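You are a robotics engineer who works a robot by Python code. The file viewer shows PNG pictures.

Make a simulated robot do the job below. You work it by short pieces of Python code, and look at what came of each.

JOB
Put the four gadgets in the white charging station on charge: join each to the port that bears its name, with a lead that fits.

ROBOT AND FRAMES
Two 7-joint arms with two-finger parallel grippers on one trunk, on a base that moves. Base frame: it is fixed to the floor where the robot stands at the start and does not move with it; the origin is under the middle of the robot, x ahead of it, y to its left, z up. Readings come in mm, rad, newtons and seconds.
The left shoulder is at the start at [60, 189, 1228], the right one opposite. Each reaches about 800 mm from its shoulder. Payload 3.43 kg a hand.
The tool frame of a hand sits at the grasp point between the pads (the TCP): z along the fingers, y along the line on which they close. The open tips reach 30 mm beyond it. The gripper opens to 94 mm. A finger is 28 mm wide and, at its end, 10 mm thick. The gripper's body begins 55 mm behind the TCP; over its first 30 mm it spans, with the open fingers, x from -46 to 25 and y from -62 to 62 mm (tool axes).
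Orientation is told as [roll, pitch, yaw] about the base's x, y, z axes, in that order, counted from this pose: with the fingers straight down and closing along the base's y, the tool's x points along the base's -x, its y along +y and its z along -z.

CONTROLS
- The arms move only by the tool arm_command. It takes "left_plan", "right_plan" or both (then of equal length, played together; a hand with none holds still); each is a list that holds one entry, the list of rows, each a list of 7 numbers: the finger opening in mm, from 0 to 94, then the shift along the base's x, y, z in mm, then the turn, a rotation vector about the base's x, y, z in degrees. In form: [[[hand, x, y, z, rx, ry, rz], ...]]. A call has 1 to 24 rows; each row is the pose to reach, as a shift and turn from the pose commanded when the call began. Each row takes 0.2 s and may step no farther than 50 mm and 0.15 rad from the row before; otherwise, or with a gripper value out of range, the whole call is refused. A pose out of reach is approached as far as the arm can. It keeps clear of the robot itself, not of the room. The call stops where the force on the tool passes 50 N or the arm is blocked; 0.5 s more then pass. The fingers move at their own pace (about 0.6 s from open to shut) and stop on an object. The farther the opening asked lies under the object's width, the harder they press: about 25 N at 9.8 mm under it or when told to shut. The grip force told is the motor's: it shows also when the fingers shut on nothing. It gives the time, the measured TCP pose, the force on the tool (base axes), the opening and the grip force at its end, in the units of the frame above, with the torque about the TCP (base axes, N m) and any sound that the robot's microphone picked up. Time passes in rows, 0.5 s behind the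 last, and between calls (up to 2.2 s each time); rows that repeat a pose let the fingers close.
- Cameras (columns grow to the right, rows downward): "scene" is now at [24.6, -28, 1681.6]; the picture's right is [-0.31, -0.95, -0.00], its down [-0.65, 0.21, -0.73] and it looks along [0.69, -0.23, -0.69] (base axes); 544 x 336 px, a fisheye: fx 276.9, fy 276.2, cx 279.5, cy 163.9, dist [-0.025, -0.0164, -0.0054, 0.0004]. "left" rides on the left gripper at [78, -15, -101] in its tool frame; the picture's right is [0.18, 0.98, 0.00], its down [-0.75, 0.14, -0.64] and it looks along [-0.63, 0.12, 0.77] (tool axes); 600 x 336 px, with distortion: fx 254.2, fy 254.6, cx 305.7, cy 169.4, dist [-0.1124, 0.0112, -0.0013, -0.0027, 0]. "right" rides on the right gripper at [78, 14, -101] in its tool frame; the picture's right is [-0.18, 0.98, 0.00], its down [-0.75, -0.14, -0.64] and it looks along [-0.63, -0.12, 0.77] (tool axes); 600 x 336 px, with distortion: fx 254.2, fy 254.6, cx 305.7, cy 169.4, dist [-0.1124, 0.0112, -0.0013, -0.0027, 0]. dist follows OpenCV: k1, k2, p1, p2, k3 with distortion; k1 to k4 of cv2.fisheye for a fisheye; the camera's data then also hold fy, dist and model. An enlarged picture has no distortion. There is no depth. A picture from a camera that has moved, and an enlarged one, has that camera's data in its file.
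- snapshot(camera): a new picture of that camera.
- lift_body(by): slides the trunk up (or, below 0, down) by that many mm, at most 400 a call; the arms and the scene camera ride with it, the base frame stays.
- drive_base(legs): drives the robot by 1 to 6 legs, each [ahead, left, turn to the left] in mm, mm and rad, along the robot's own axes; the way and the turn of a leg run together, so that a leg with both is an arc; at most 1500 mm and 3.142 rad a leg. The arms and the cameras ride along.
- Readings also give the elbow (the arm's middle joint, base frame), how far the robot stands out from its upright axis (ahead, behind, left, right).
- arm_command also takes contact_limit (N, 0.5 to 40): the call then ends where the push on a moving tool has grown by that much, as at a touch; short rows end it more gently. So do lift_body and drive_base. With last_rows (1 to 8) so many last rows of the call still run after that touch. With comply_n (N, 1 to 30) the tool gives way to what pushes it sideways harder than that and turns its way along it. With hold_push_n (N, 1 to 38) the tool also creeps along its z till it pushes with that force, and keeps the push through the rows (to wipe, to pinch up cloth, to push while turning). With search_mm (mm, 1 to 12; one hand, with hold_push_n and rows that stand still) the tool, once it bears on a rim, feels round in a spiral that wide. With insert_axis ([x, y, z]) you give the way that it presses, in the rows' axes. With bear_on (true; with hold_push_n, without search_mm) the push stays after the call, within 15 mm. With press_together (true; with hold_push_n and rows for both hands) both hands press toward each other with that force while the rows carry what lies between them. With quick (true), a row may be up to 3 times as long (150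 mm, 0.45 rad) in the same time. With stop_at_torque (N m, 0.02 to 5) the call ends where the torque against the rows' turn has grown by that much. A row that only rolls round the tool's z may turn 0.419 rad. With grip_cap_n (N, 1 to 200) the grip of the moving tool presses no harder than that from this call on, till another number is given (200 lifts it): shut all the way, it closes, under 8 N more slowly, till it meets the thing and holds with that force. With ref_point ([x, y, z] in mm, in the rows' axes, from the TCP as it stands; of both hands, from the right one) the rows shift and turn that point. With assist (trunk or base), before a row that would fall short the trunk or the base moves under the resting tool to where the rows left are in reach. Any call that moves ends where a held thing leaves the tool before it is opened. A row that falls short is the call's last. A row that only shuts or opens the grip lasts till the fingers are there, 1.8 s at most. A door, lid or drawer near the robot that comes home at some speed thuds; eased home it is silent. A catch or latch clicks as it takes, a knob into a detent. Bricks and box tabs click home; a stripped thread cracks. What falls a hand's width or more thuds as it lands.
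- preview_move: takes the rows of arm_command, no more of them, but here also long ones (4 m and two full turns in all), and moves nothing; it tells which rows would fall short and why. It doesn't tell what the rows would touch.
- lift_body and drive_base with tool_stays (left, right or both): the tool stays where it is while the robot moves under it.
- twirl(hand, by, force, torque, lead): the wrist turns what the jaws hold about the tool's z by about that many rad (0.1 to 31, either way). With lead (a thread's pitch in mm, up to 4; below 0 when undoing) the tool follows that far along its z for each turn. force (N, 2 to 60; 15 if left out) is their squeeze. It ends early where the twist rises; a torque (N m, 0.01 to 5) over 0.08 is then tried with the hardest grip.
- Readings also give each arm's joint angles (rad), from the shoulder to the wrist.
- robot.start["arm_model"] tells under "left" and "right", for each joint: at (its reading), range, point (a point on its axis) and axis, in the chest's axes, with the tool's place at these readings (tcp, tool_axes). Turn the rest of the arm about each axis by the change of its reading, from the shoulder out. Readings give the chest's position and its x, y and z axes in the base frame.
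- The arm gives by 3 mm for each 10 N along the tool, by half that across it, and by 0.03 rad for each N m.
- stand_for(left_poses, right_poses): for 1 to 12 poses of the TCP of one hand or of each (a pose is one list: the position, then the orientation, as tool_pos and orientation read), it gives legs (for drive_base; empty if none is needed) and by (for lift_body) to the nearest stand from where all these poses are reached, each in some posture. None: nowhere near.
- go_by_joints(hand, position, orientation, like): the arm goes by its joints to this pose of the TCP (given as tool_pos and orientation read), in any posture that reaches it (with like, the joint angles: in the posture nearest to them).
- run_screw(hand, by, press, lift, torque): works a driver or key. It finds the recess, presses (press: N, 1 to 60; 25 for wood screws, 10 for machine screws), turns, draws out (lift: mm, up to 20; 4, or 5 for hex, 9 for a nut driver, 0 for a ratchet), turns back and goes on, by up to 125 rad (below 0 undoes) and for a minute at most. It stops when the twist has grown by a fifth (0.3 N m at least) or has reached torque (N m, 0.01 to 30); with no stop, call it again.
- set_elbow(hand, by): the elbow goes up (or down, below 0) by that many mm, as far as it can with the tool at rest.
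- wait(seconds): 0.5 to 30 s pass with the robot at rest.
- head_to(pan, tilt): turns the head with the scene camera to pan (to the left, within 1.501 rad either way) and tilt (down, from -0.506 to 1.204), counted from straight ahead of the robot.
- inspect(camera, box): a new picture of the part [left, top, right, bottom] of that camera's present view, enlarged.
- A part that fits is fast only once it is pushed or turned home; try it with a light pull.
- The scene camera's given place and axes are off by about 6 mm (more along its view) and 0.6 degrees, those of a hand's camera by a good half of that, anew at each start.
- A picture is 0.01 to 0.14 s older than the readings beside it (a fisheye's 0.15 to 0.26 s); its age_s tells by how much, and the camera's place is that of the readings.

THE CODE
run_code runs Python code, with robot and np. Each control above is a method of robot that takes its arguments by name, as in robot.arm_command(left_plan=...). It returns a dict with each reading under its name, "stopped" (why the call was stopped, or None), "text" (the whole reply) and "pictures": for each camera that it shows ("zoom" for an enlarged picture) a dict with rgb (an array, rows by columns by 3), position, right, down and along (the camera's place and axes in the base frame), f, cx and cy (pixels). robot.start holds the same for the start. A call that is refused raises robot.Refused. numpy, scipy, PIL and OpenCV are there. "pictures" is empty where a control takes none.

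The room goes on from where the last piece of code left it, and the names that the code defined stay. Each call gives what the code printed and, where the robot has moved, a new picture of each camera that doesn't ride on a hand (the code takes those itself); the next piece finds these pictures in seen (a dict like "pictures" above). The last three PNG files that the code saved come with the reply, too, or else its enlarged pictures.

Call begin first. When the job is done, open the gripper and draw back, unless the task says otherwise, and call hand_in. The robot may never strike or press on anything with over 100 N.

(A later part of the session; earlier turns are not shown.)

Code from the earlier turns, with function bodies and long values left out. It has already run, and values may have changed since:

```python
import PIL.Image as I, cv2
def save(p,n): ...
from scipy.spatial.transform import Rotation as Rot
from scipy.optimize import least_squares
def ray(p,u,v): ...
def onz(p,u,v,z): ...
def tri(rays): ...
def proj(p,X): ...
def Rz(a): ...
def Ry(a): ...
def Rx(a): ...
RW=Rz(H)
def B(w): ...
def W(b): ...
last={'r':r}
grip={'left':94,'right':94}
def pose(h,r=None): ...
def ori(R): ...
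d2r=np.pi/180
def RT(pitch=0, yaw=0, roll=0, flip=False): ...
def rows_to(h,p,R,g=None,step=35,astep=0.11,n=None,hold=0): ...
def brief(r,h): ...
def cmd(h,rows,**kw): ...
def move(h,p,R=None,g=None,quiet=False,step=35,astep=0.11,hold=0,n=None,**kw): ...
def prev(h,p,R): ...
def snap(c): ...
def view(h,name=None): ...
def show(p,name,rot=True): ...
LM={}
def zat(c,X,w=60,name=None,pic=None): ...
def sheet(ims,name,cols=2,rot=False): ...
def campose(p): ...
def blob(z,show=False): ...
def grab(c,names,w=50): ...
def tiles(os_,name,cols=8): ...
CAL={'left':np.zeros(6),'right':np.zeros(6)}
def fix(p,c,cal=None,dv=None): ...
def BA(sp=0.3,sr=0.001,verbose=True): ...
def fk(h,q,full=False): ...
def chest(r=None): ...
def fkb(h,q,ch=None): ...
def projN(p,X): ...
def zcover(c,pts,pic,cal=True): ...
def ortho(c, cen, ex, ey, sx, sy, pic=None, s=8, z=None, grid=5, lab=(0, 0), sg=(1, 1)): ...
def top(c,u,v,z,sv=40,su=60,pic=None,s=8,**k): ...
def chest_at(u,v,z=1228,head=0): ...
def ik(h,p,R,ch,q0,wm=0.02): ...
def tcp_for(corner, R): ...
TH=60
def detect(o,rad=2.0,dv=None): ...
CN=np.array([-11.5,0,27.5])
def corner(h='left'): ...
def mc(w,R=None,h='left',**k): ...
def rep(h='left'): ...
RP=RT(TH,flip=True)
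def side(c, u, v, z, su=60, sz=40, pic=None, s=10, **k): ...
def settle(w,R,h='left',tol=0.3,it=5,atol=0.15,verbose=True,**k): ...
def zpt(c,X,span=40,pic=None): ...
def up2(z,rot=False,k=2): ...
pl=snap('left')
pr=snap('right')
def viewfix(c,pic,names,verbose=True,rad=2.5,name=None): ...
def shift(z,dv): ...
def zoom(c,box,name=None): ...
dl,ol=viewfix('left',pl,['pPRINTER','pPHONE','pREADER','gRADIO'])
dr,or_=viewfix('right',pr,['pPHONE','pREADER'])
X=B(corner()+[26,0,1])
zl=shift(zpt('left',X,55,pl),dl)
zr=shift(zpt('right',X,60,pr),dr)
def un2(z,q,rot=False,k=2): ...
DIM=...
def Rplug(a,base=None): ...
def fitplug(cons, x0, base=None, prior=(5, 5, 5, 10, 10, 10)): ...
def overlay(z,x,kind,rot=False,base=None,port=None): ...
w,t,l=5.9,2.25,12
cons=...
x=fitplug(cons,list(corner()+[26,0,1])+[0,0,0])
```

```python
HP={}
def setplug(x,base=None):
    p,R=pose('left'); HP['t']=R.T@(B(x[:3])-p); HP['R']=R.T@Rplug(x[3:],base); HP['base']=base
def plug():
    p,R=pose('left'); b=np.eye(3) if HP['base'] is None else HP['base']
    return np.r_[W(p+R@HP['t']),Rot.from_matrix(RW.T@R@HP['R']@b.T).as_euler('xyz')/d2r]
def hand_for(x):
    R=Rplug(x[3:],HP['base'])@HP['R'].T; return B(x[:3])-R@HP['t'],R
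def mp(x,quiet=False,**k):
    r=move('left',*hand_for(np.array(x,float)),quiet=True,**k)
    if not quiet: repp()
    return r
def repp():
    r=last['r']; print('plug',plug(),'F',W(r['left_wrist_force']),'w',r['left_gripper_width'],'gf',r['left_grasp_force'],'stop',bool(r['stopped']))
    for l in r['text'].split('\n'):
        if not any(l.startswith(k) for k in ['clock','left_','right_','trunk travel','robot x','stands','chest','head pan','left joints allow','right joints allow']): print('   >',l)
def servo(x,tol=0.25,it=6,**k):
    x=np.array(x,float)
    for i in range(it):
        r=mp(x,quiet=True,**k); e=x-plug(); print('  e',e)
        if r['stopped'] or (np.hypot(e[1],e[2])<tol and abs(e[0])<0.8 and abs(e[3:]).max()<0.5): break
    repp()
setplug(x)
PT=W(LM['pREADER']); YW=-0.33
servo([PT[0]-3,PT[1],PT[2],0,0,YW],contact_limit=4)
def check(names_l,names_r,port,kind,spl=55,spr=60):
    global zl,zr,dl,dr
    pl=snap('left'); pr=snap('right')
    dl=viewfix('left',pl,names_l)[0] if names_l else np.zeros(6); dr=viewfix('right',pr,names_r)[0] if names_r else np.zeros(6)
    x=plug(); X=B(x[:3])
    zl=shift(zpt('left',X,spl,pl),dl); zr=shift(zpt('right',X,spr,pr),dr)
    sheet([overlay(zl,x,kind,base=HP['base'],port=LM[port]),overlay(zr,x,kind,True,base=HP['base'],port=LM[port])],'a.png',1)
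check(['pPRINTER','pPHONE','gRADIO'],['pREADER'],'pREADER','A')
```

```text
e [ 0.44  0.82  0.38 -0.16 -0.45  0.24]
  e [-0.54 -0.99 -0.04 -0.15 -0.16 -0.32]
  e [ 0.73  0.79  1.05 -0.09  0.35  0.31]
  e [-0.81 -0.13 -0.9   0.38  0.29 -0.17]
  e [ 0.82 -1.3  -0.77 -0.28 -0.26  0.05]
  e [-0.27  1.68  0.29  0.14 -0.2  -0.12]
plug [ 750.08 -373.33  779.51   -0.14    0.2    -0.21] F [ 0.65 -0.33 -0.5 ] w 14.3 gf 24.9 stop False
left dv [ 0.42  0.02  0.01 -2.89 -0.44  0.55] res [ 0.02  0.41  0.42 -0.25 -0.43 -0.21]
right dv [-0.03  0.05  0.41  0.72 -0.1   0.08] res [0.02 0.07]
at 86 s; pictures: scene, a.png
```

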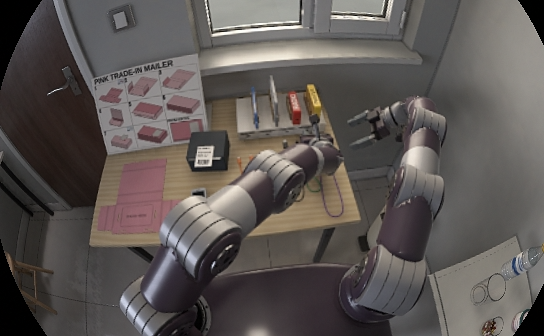

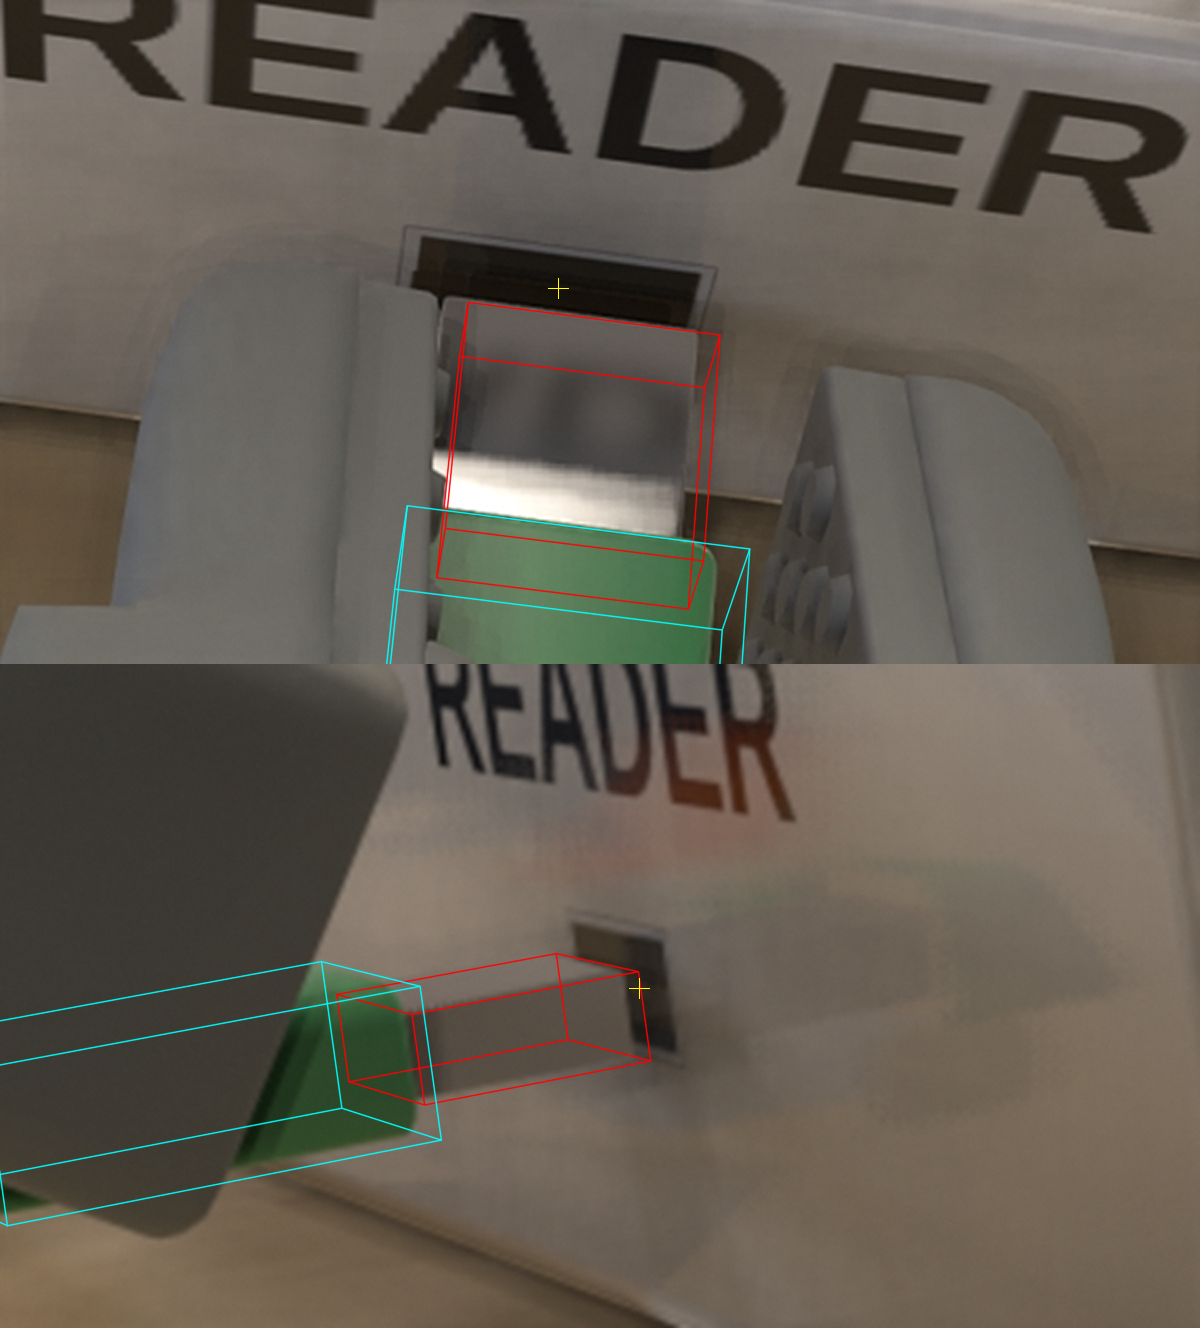

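```python
cal,L,V=BA(sp=0.6,sr=0.003); CAL.update(cal); LM.update(L)
def viewfix(c,pic,names,verbose=True,rad=2.5,name=None):
    os_=[]
    for n in names:
        z=zat(c,LM[n],50,pic=fix(pic,c)); o=dict(cam=c,name=n,z=z)
        if detect(o,rad) is not None: os_.append(o)
    def res(x):
        dv=x*[1,1,1,.001,.001,.001]; out=[]
        for o in os_:
            z=fix(o['z'],c,dv=dv); out+=list((proj(z,LM[o['name']])-o['uv'])/z['f']*((LM[o['name']]-z['position'])@z['along'])/(0.06 if o['name'][0]=='p' or o['name']=='gRADIO' else 0.25))
        return np.r_[out,x[:3]/0.8,x[3:]/3]
    s=least_squares(res,np.zeros(6),loss='soft_l1'); dv=s.x*[1,1,1,.001,.001,.001]
    if verbose: print(c,'dv',s.x,'res',res(s.x)[:-6])
    if name: tiles(list(enumerate(os_)),name,len(os_))
    return dv,os_
def look(names_l,names_r,X=None,spl=55,spr=60):
    global zl,zr,dl,dr,pl,pr
    pl=snap('left'); pr=snap('right')
    dl,ol=viewfix('left',pl,names_l) if names_l else (np.zeros(6),[]); dr,or_=viewfix('right',pr,names_r) if names_r else (np.zeros(6),[])
    X=B(plug()[:3]) if X is None else B(X)
    zl=shift(zpt('left',X,spl,pl),dl); zr=shift(zpt('right',X,spr,pr),dr)
    if ol+or_: tiles(list(enumerate(ol+or_)),'c.png',len(ol+or_))
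def raw2():
    I.fromarray(up2(zl)).save('a.png'); I.fromarray(up2(zr,True)).save('b.png')
def rel(d=(0,0,0),a=(0,0,0),n=1,hold=0,g=None,about=True,quiet=False,**k):
    # work-frame shift (mm) and turn (deg) of the plug tip, open loop
    g=grip['left'] if g is None else g
    dp=B(d); rv=B(a)
    rows=[[float(g)]+list(map(float,dp*i/n))+list(map(float,rv*i/n)) for i in range(1,n+1)]; rows+=[rows[-1]]*hold
    if about and np.any(rv): k['ref_point']=list(map(float,pose('left')[1]@HP['t']))
    r=cmd('left',rows,**k)
    if not quiet: repp()
    return r
rel([-5,0,0],hold=1)
look(['pPRINTER','pPHONE','pREADER','gRADIO'],['pREADER']); raw2()
```

```text
cost 25.092116949251494 rms mm 0.07088045998093649
left [-2.88  0.23  2.77] [ 3.57 -2.12 -7.16] sd [0.61 0.75 0.77 2.15 2.28 2.37]
right [-4.86 -0.75 -1.2 ] [ 0.65 -2.52  4.17] sd [0.63 0.71 0.93 2.09 2.12 2.11]
gPHONE [ 756.39 -207.13  838.75] [0.77 0.6  0.62]
gPRINTER [ 754.93 -404.58  841.73] [0.66 0.59 0.62]
gRADIO [ 755.03 -338.81  833.79] [0.63 0.51 0.57]
gREADER [ 756.11 -272.82  856.45] [0.71 0.52 0.57]
pPHONE [ 753.36 -305.9   779.76] [0.68 0.52 0.62]
pPRINTER [ 753.89 -239.98  779.73] [0.73 0.56 0.63]
pRADIO [ 754.51 -174.11  779.69] [0.81 0.68 0.68]
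pREADER [ 752.91 -371.91  779.7 ] [0.66 0.54 0.63]
2 [-0.57 -0.07  0.02] [0.13 1.48 0.65]
3 [-0.59 -0.88  0.15] [-0.56  0.61 -3.39]
4 [-0.46 -0.04 -0.08] [1.59 1.78 0.9 ]
5 [ 0.12 -0.2  -0.22] [-0.56  1.15 -0.52]
6 [ 0.21  0.47 -0.19] [-1.49 -0.01  1.78]
7 [-0.25  0.42 -0.16] [ 1.29 -0.36  0.12]
8 [ 0.24 -0.21 -0.1 ] [ 0.12 -1.19 -1.72]
9 [0.9  0.72 0.36] [ 0.43 -1.28  1.44]
10 [ 0.35  0.38 -0.31] [ 0.95 -0.73 -1.28]
11 [-0.45  0.28  0.49] [1.29 0.25 0.46]
12 [-0.19 -0.77 -0.39] [-1.69  0.04 -0.9 ]
13 [ 0.14 -0.42 -0.04] [-0.25 -0.94 -0.7 ]
14 [ 0.04  0.32 -0.14] [ 0.82 -0.29  0.45]
15 [ 0.59 -0.12  0.73] [ 0.19 -3.22 -0.27]
plug [ 746.14 -373.88  778.92   -0.11    0.2    -0.45] F [-0.28  0.15  0.7 ] w 14.3 gf 25.0 stop False
left dv [-0.62  1.12  0.11 -1.31 -1.    0.1 ] res [-0.08 -0.1   0.36 -0.01  0.21  0.03 -0.63  0.1 ]
right dv [ 0.26 -0.02  0.17  0.72 -0.27 -1.13] res [-0.02  0.02]
at 87 s; pictures: scene, c.png, a.png, b.png
```

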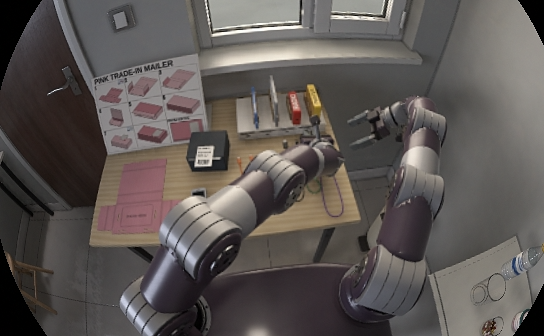

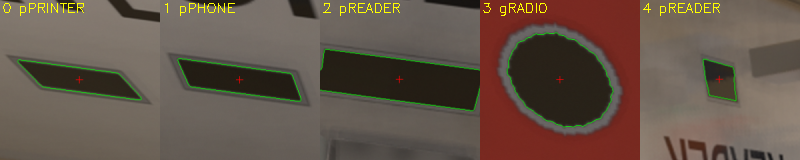

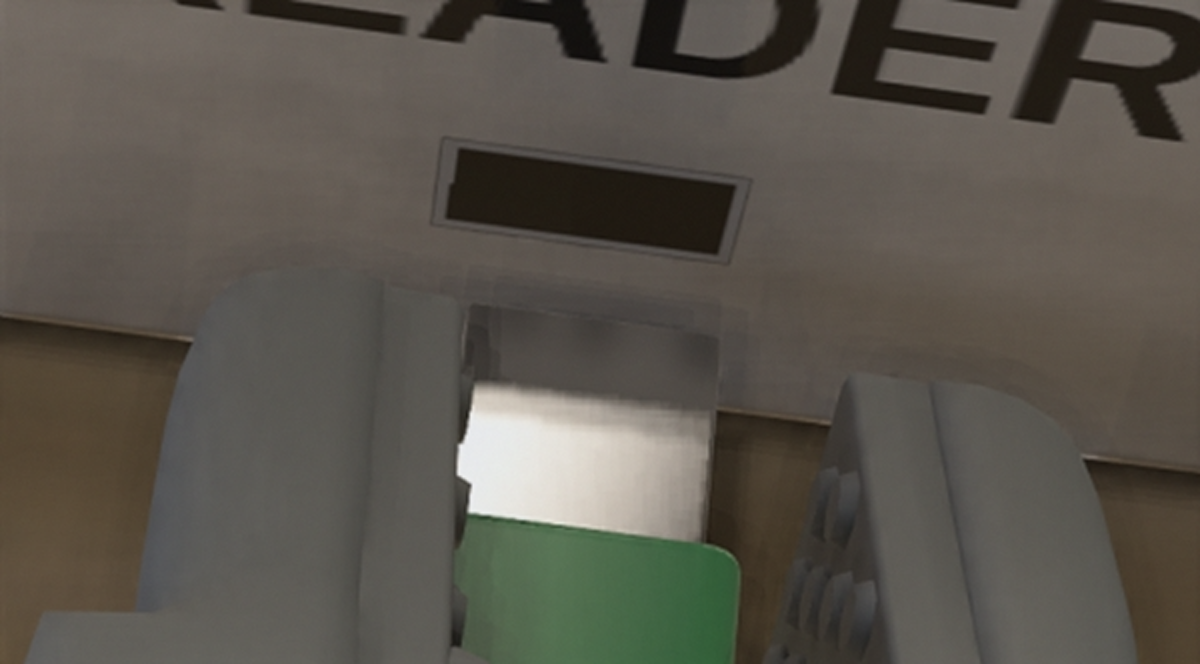

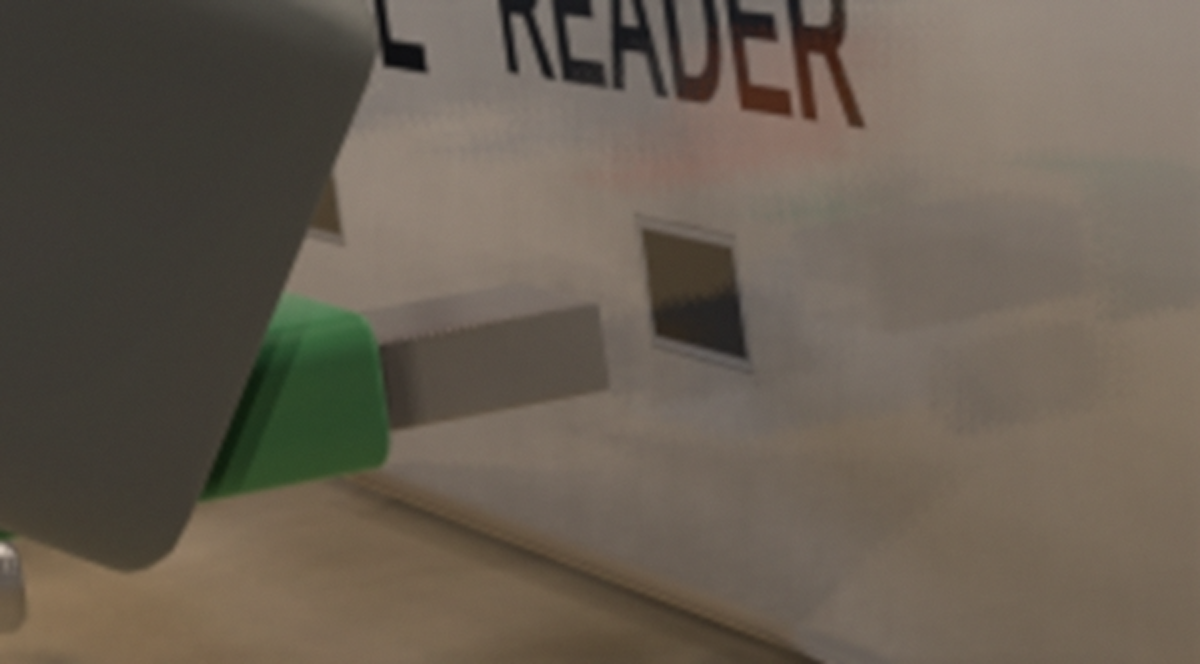

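```python
w,t,l=5.85,2.25,12
cons=[(zl,0,(471,304),(0,w,t)),(zl,0,(718,338),(0,-w,t)),(zl,0,(702,542),(0,-w,t),(-l,-w,t)),
(zr,1,(598,304),(0,-w,t)),(zr,1,(610,389),(0,-w,-t)),(zr,1,(391,429),(0,-w,-t),(-l,-w,-t)),(zr,1,(381,346),(0,-w,t),(-l,-w,t)),(zr,1,(518,284),(0,w,t))]
x=fitplug(cons,plug())
def setplug(x,base=None):
    # tie to the left camera (zl must be the corrected zoom of this pose) and to the hand
    t,Rc=campose(zl); HP['ct']=Rc.T@(B(x[:3])-t); HP['cR']=Rc.T@Rplug(x[3:],base); HP['base']=base
    t,Rc=campose(fix(pl,'left')); p,R=pose('left'); HP['t']=R.T@(t+Rc@HP['ct']-p); HP['R']=R.T@Rc@HP['cR']
def plugv(names,verbose=False):
    global pl,dl
    pl=snap('left'); dl,_=viewfix('left',pl,names,verbose); t,Rc=campose(fix(pl,'left',dv=dl))
    b=np.eye(3) if HP['base'] is None else HP['base']
    return np.r_[W(t+Rc@HP['ct']),Rot.from_matrix(RW.T@Rc@HP['cR']@b.T).as_euler('xyz')/d2r]
def vservo(tg,names,tol=0.15,it=5,atol=0.5):
    tg=np.array(tg,float)
    for i in range(it):
        e=tg-plugv(names); print('  e',e)
        if np.hypot(e[1],e[2])<tol and abs(e[0])<0.8 and abs(e[3:]).max()<atol: return e
        a=e[3:] if abs(e[3:]).max()>atol else np.zeros(3)
        n=max(1,int(np.ceil(np.linalg.norm(a)/5)),int(np.ceil(np.linalg.norm(e[:3])/15)))
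        r=rel(e[:3],a,n=n,hold=1,quiet=True)
    e=tg-plugv(names); print('  e',e); return e
setplug(x)
PT=W(LM['pREADER']); YW=-0.46; print(PT)
NL=['pPRINTER','pPHONE','gRADIO']
vservo([PT[0]-2.5,PT[1],PT[2],0,0,YW],NL)
```

```text
plug [ 745.3  -372.51  779.07   -0.24    0.43   -0.41] res [-0.05 -0.02  0.04 -0.1   0.05  0.07  0.09  0.07 -0.14  0.22 -0.18 -0.05  0.01]
[ 752.91 -371.91  779.7 ]
  e [ 4.98  0.53  0.76  0.22 -0.46 -0.08]
  e [ 0.49  0.15 -0.17  0.33 -0.32 -0.09]
  e [-0.69  0.53 -0.08  0.3  -0.39 -0.03]
  e [ 0.56 -0.17  0.26  0.27 -0.49 -0.06]
  e [-0.86 -0.16 -0.41  0.2  -0.57 -0.1 ]
  e [-0.2  -0.29 -0.24  0.2  -0.1  -0.13]
at 89 s; pictures: scene, 318_zoom.png, 319_zoom.png, 320_zoom.png
```

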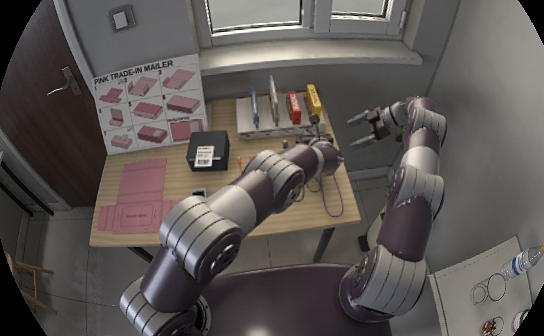

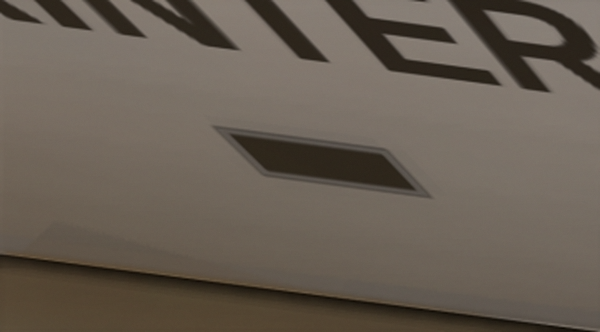

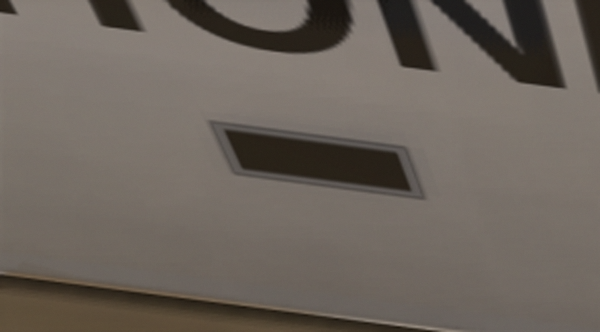

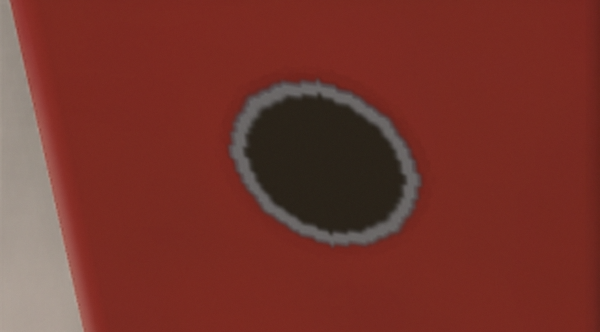

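```python
def check(names_l,names_r,port,kind,spl=55,spr=60):
    global zl,zr,dl,dr,pr
    x=plugv(names_l); print('plugv',x,'to port',W(LM[port])-x[:3]); pr=snap('right')
    dr=viewfix('right',pr,names_r,False)[0] if names_r else np.zeros(6)
    X=B(x[:3])-Rplug(x[3:],HP['base'])@[6,0,0]
    zl=shift(zpt('left',X,spl,pl),dl); zr=shift(zpt('right',X,spr,pr),dr)
    sheet([overlay(zl,x,kind,base=HP['base'],port=LM[port]),overlay(zr,x,kind,True,base=HP['base'],port=LM[port])],'a.png',1)
    return x
rel([8,-0.2,-0.2],n=8,contact_limit=6)
check(NL,[],'pREADER','A')
```

```text
plug [ 756.19 -372.6   780.9    -0.09    0.06   -0.27] F [-3.86 -0.5   0.6 ] w 14.3 gf 25.1 stop False
plugv [ 756.23 -371.93  779.84   -0.25    0.12   -0.37] to port [-3.32  0.02 -0.14]
at 91 s; pictures: scene, a.png
```

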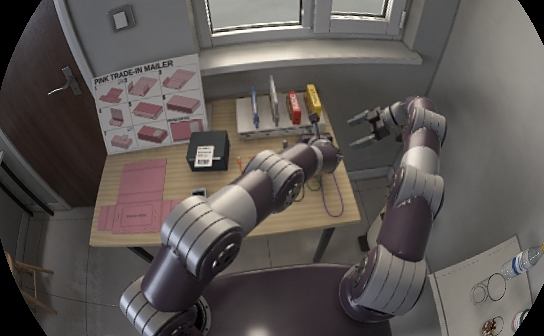

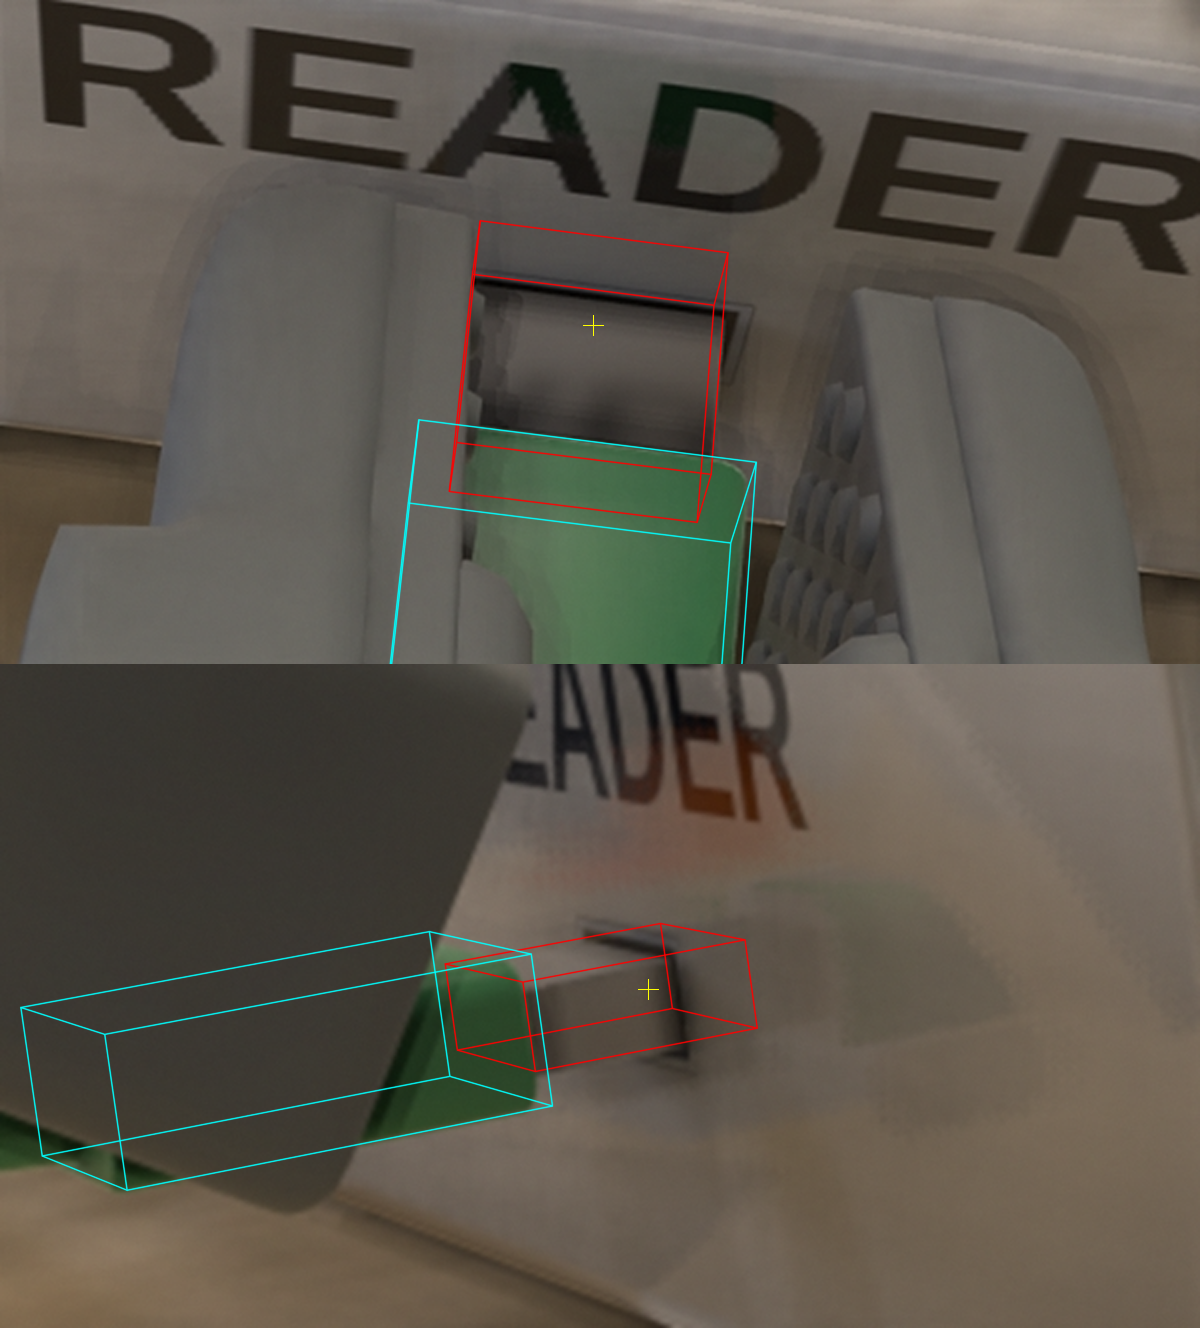

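```python
def pushin(port,names,steps=8,d=2.0,fmax=18,depth=12,ax=None):
    ax=np.array([1,np.tan(YW*d2r),0]) if ax is None else np.array(ax)
    for i in range(steps):
        r=rel(ax*d,n=2,hold=2,quiet=True); F=W(r['left_wrist_force']); x=plugv(names); e=x[:3]-W(LM[port])
        print('depth',e,'ang',x[3:],'F',F,'w',r['left_gripper_width'],[l for l in r['text'].split('\n') if 'sound' in l or 'click' in l or 'stopped' in l])
        if -F[0]>fmax or r['stopped'] or e[0]>depth+0.7: break
pushin('pREADER',NL,steps=7,fmax=15)
check(NL,[],'pREADER','A')
```

```text
depth [5.5  0.03 0.04] ang [-0.25  0.16 -0.4 ] F [-3.97 -0.57  0.7 ] w 14.3 []
depth [ 6.63  0.18 -0.23] ang [-0.21  0.33 -0.42] F [-8.88 -0.67  1.  ] w 14.3 []
depth [7.17 0.02 0.02] ang [-0.08  0.2  -0.43] F [-11.07   1.17   2.4 ] w 14.3 []
depth [ 7.8  -0.02  0.04] ang [-0.06  0.28 -0.39] F [-13.24  -0.05   2.4 ] w 14.3 []
depth [11.2  -0.06 -0.13] ang [-0.13  0.31 -0.35] F [-10.67   0.07   2.2 ] w 14.3 []
depth [11.69 -0.04 -0.16] ang [-0.12  0.37 -0.29] F [-12.68   1.27   1.5 ] w 14.3 []
depth [11.73 -0.01 -0.15] ang [-0.08  0.37 -0.15] F [-18.1    1.68   2.  ] w 14.3 []
plugv [ 764.64 -371.92  779.55   -0.08    0.37   -0.15] to port [-11.73   0.01   0.15]
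at 98 s; pictures: scene, a.png
```

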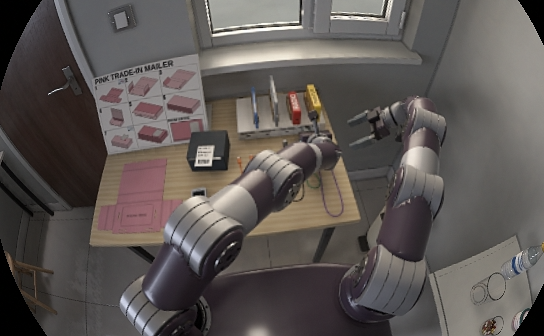

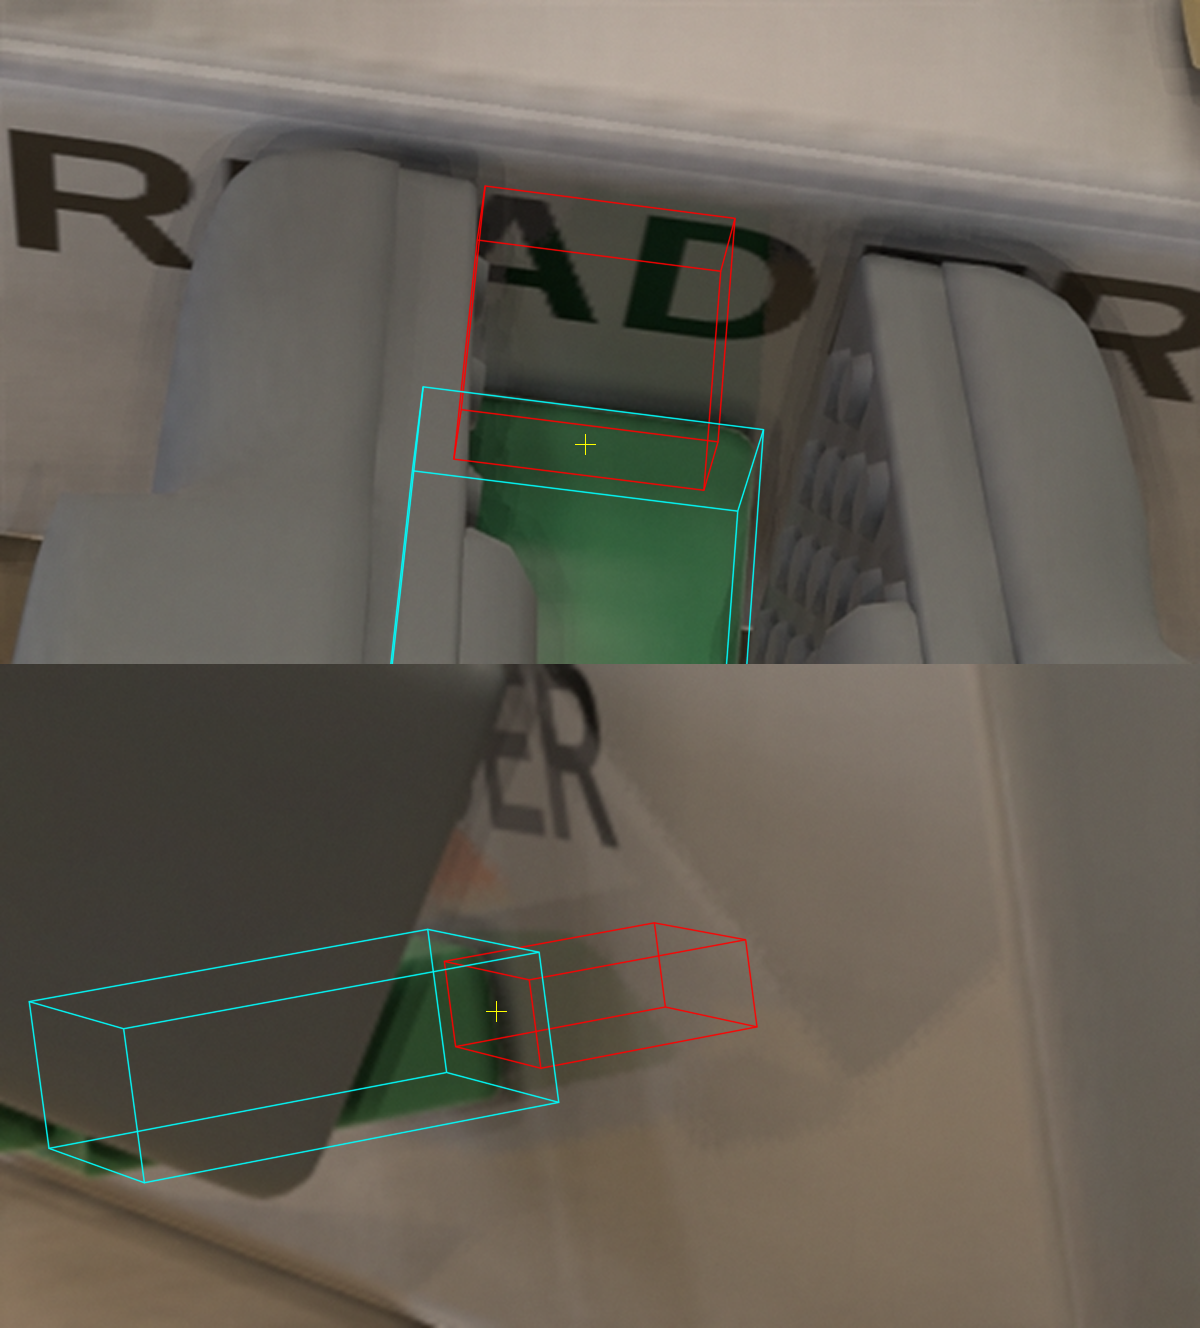

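```python
def relax(tol=1.0,it=5):
    for i in range(it):
        r=rel([0,0,0],hold=2,quiet=True); F=W(r['left_wrist_force'])
        if np.linalg.norm(F)<tol*1.5: break
        rel(np.array([F[0]*0.28,F[1]*0.15,F[2]*0.15]),n=2,hold=1,quiet=True)
    print('relaxed',F)
def gripto(g,n=4): 
    r=cmd('left',[[float(g),0,0,0,0,0,0]]*n); return r
relax(); print(plugv(NL)[:3]-W(LM['pREADER']))
gripto(22); rel([-3,0,-1],hold=1,quiet=True); gripto(0); repp()
x0=plugv(NL); print(x0[:3]-W(LM['pREADER']))
for d in [2,2,1.5]:
    r=rel([d,0,0],n=2,hold=2,quiet=True); print(plugv(NL)[:3]-x0[:3],W(r['left_wrist_force']))
relax()
r=rel([-1.2,0,0],n=2,hold=2,quiet=True); print('pull',plugv(NL)[:3]-x0[:3],W(r['left_wrist_force']))
rel([1.2,0,0],n=2,hold=2,quiet=True)
gripto(24); rel([-20,0,12],n=2,hold=1)
look(NL,[],X=W(LM['pREADER'])-[8,0,0]); raw2()
```

```text
relaxed [-0.72 -0.58  0.3 ]
[11.71 -0.03 -0.1 ]
plug [ 760.54 -371.16  778.46    0.08   -0.02   -0.21] F [-0.04  0.31 -0.6 ] w 14.8 gf 25.3 stop False
[ 9.02  0.89 -0.72]
[-0.05 -0.09 -0.01] [-4.67  0.06  1.2 ]
[ 0.16 -0.26 -0.29] [-10.4    2.57   1.3 ]
[ 0.35 -0.45 -0.28] [-12.24   1.49   2.9 ]
relaxed [ 2.91 -0.24  0.4 ]
pull [ 0.26 -0.58 -0.08] [ 2.23 -1.13  1.1 ]
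plug [ 742.62 -370.58  792.51   -0.01   -0.47   -0.26] F [-0.04 -0.2   1.1 ] w 23.7 gf 0.2 stop False
left dv [ 0.2   0.28  0.32 -1.56 -0.68  0.28] res [-0.01 -0.04  0.2   0.14 -0.21 -0.14]
at 118 s; pictures: scene, c.png, a.png, b.png
```

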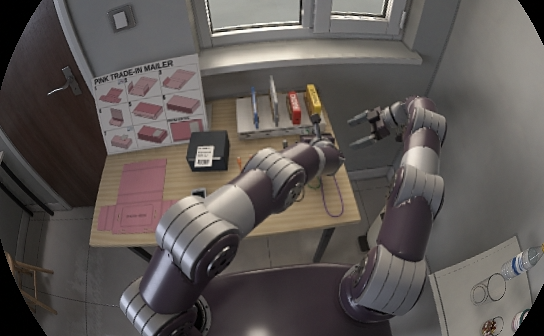

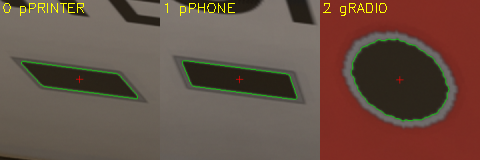

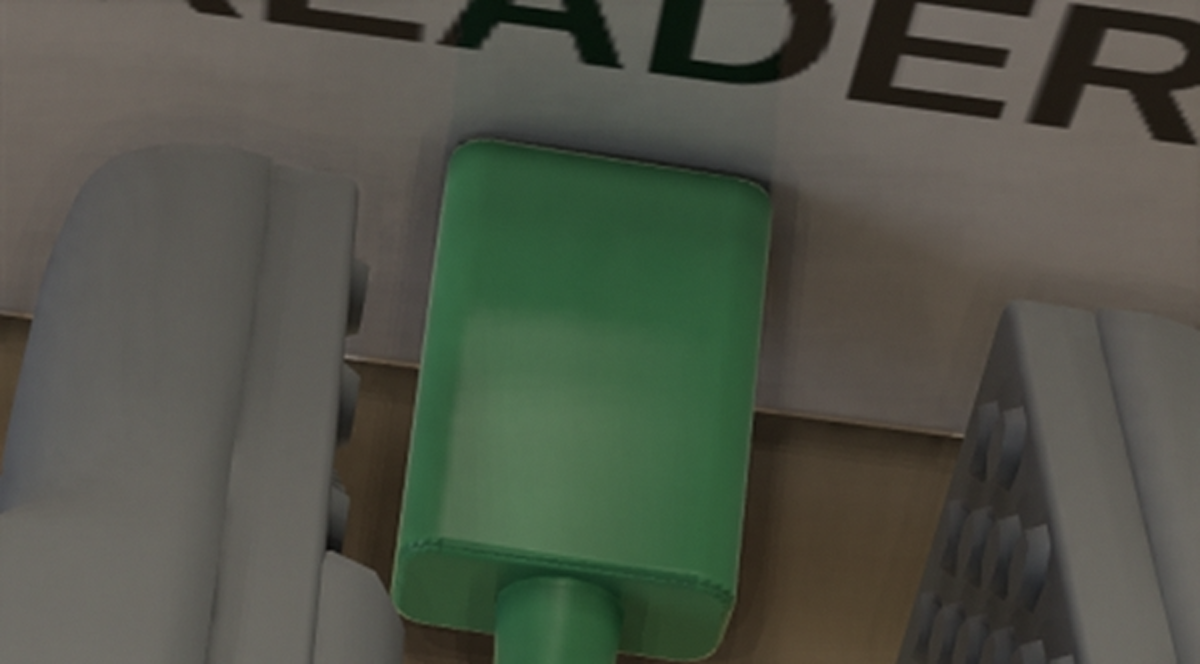

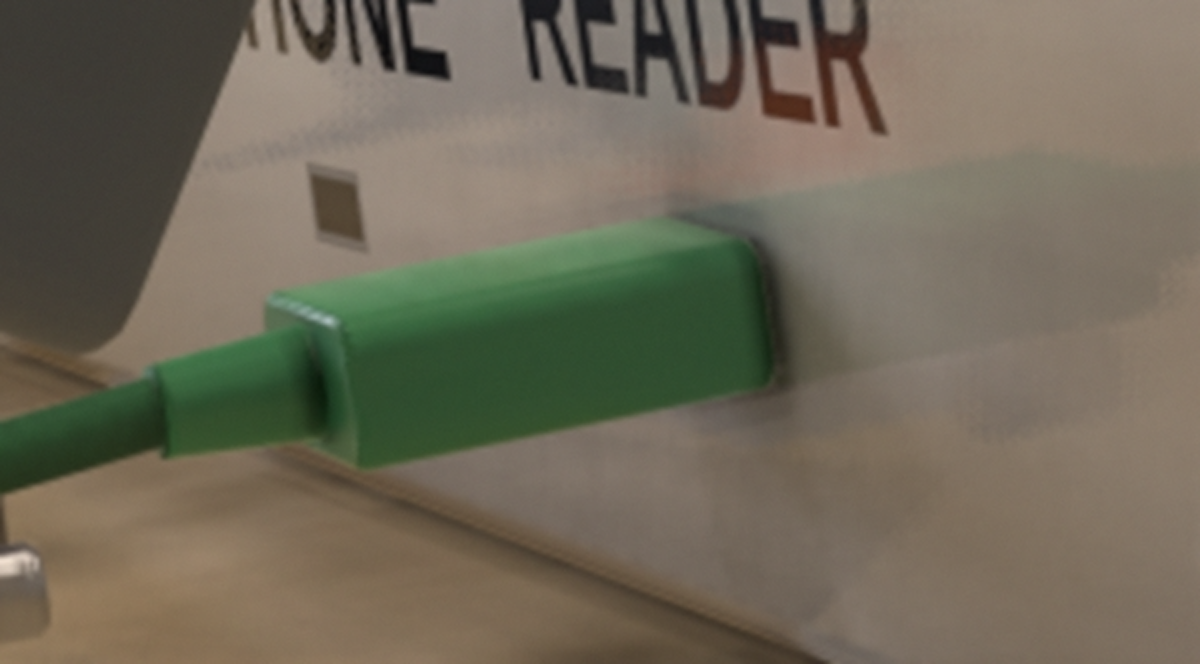

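```python
def overview(name='a.png',go=True,w=[640,-290,960]):
    if go:
        c=corner(); 
        mc([c[0]-10,c[1],max(c[2],860)],RP)
        mc(w,RT(50,flip=True),g=94,hold=1)
    p=snap('left'); save(p,'b.png')
    ims=[[top('left',u,v,764,180,100,pic=p,s=3.4,grid=10) for v in(-200,-380)] for u in(710,610)]
    I.fromarray(np.vstack([np.hstack(r) for r in ims])).save(name)
    return p
p=overview(w=[600,-290,930])
zs=zoom('scene',[225,105,355,235],'c.png')
```

```text
corner [ 705.52 -368.37  858.34] rel rpy [ 0.09  0.47 -0.28] F [ 0.71 -0.03 -0.2 ] w 23.7 gf 0.0 stop None
corner [ 600.15 -291.79  930.69] rel rpy [0.07 9.69 0.19] F [0.76 0.77 0.6 ] w 93.9 gf 0.1 stop None
at 121 s; pictures: scene, b.png, a.png, c.png
```

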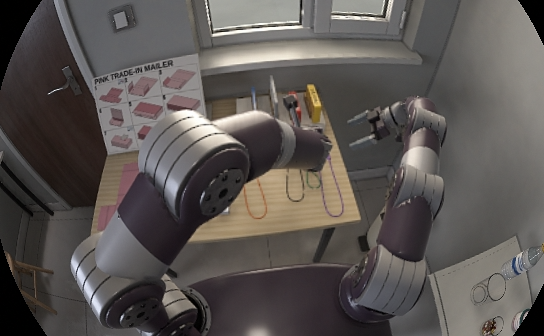

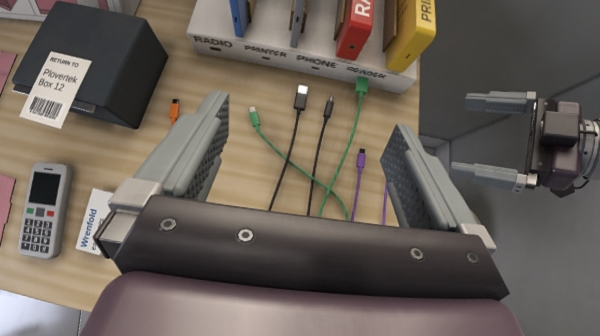

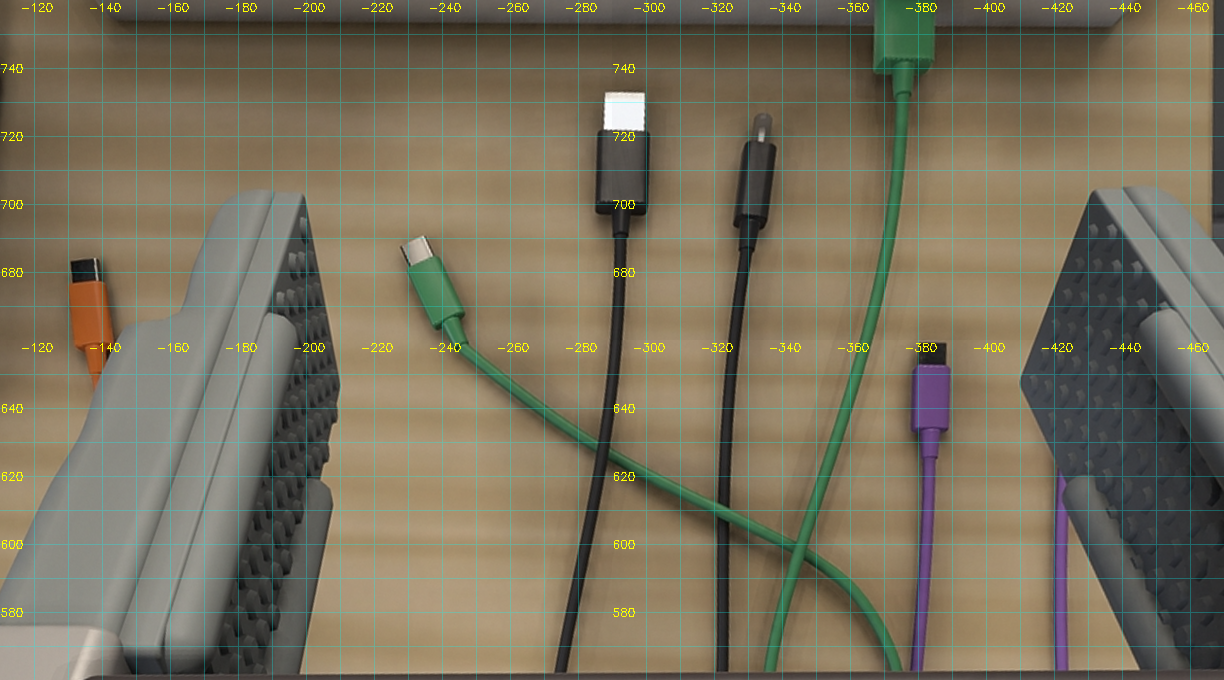

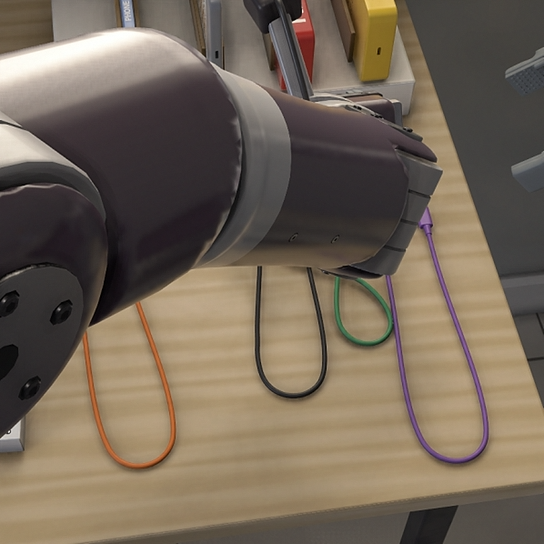

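```python
ZC=763.5
def hover(u,v,yaw,kind='C',g=None,z=780,zt=None,via=True):
    D=DIM[kind]; g=g or D['bw']+11
    R=RT(TH,yaw=yaw,flip=True)
    if via: move('left',tcp_for(B([u,v,max(z+45,830)]),R),R,g=g,quiet=True)
    mc([u,v,z],R,g=g,hold=1,step=15,contact_limit=6); print(last['r']['left_joint angles'])
    return lookdown(kind,zt)
def lookdown(kind='C',zt=None):
    D=DIM[kind]; c=corner(); p=snap('left'); save(p,'b.png')
    I.fromarray(top('left',c[0]+7,c[1],zt or 761+D['bt'],60,60,pic=p,s=14)).save('a.png'); return p
hover(703,-293,0,'A')
```

```text
corner [ 703.85 -292.73  778.91] rel rpy [-0.28 -0.39 -0.23] F [0.04 0.2  0.5 ] w 27.0 gf 0.1 stop None
[-0.724, 0.698, 1.005, 0.84, 1.134, -0.682, 2.524]
at 125 s; pictures: scene, b.png, a.png
```

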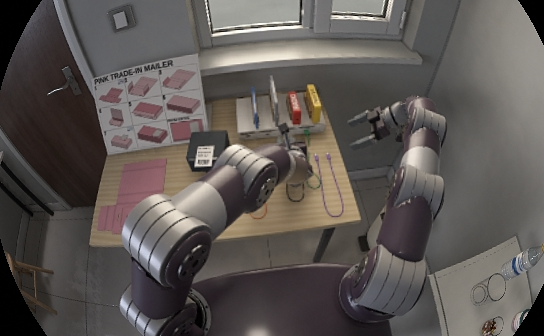

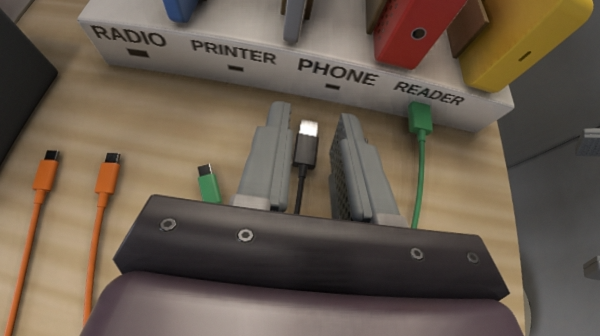

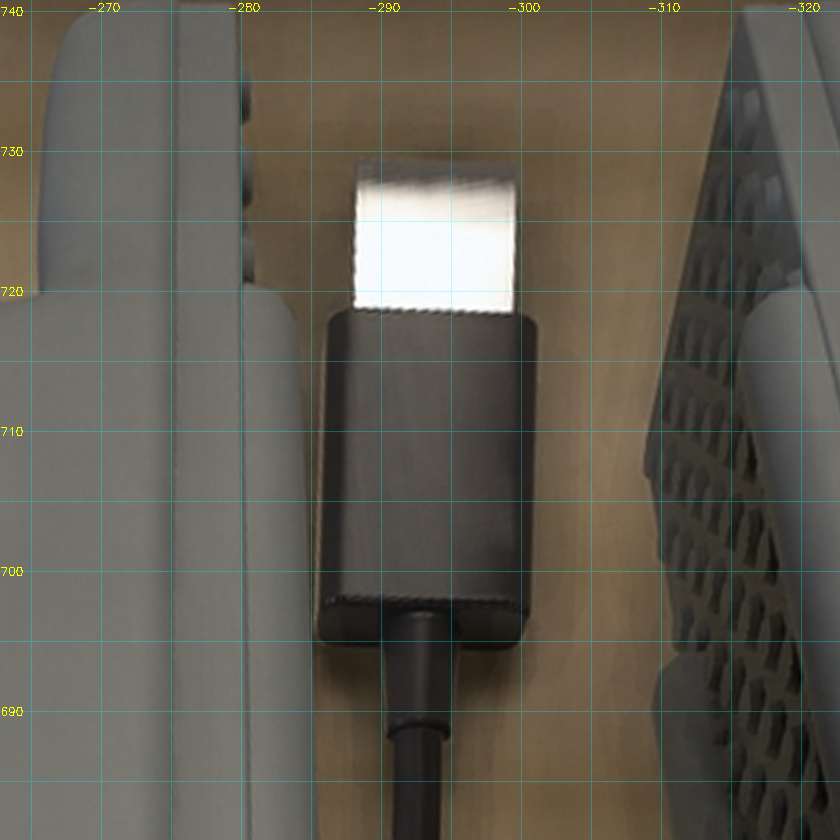

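```python
def curyaw():
    p,R=pose('left'); return Rot.from_matrix(RW.T@R@RT(TH,flip=True).T@RW).as_euler('xyz')[2]/d2r
def relc(d=(0,0,0),a=(0,0,0),n=1,hold=0,g=None,**k):
    g=grip['left'] if g is None else g; dp=B(d); rv=B(a)
    rows=[[float(g)]+list(map(float,dp*i/n))+list(map(float,rv*i/n)) for i in range(1,n+1)]; rows+=[rows[-1]]*hold
    if np.any(rv): k['ref_point']=list(map(float,pose('left')[1]@CN))
    return cmd('left',rows,**k)
def pick(u,v,yaw,up=0.2,close=0):
    c=corner(); dy=yaw-curyaw()
    relc([u-c[0],v-c[1],0],[0,0,dy if abs(dy)>0.7 else 0],n=max(1,int(abs(dy)/5)+1),hold=1)
    dz=760-c[2]; r=relc([0,0,dz],n=int(abs(dz)/2)+1,contact_limit=3); rep()
    r=cmd('left',[[close,0,0,up,0,0,0]]*4); rep()
pick(703.6,-293.2,-1.7)
mc([703,-293,815],RT(TH,yaw=-1.7,flip=True),step=15)
mc([706,-207,815],RP,step=15)
mc([708,-207,775],RP,step=15,hold=1)
p=snap('left'); save(p,'a.png'); show(snap('right'),'b.png')
```

```text
corner [ 703.15 -293.07  763.71] rel rpy [-0.23 -0.39 -1.8 ] F [-0.76 -0.77  0.8 ] w 26.9 gf 0.1 stop stopped in row 10 (left hand): the force on the tool changed by as much as was asked; the commanded pose now lies on the row's line, as far along as the tool got
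   > stopped in row 10 (left hand): the force on the tool changed by as much as was asked; the commanded pose now lies on the row's line, as far along as the tool got
corner [ 704.59 -293.15  763.53] rel rpy [-0.17 -0.45 -1.93] F [0.45 0.22 0.7 ] w 14.4 gf 24.7 stop None
corner [ 701.61 -293.29  815.42] rel rpy [-0.12  0.24 -1.48] F [-0.6  -1.01  0.2 ] w 14.6 gf 25.0 stop None
corner [ 706.76 -206.14  813.87] rel rpy [0.37 0.07 0.11] F [-0.76  0.85  0.  ] w 14.6 gf 25.4 stop None
corner [ 707.97 -207.91  776.36] rel rpy [-0.54 -0.22 -0.45] F [ 0.03  0.71 -0.3 ] w 14.6 gf 24.8 stop None
at 133 s; pictures: scene, a.png, b.png
```

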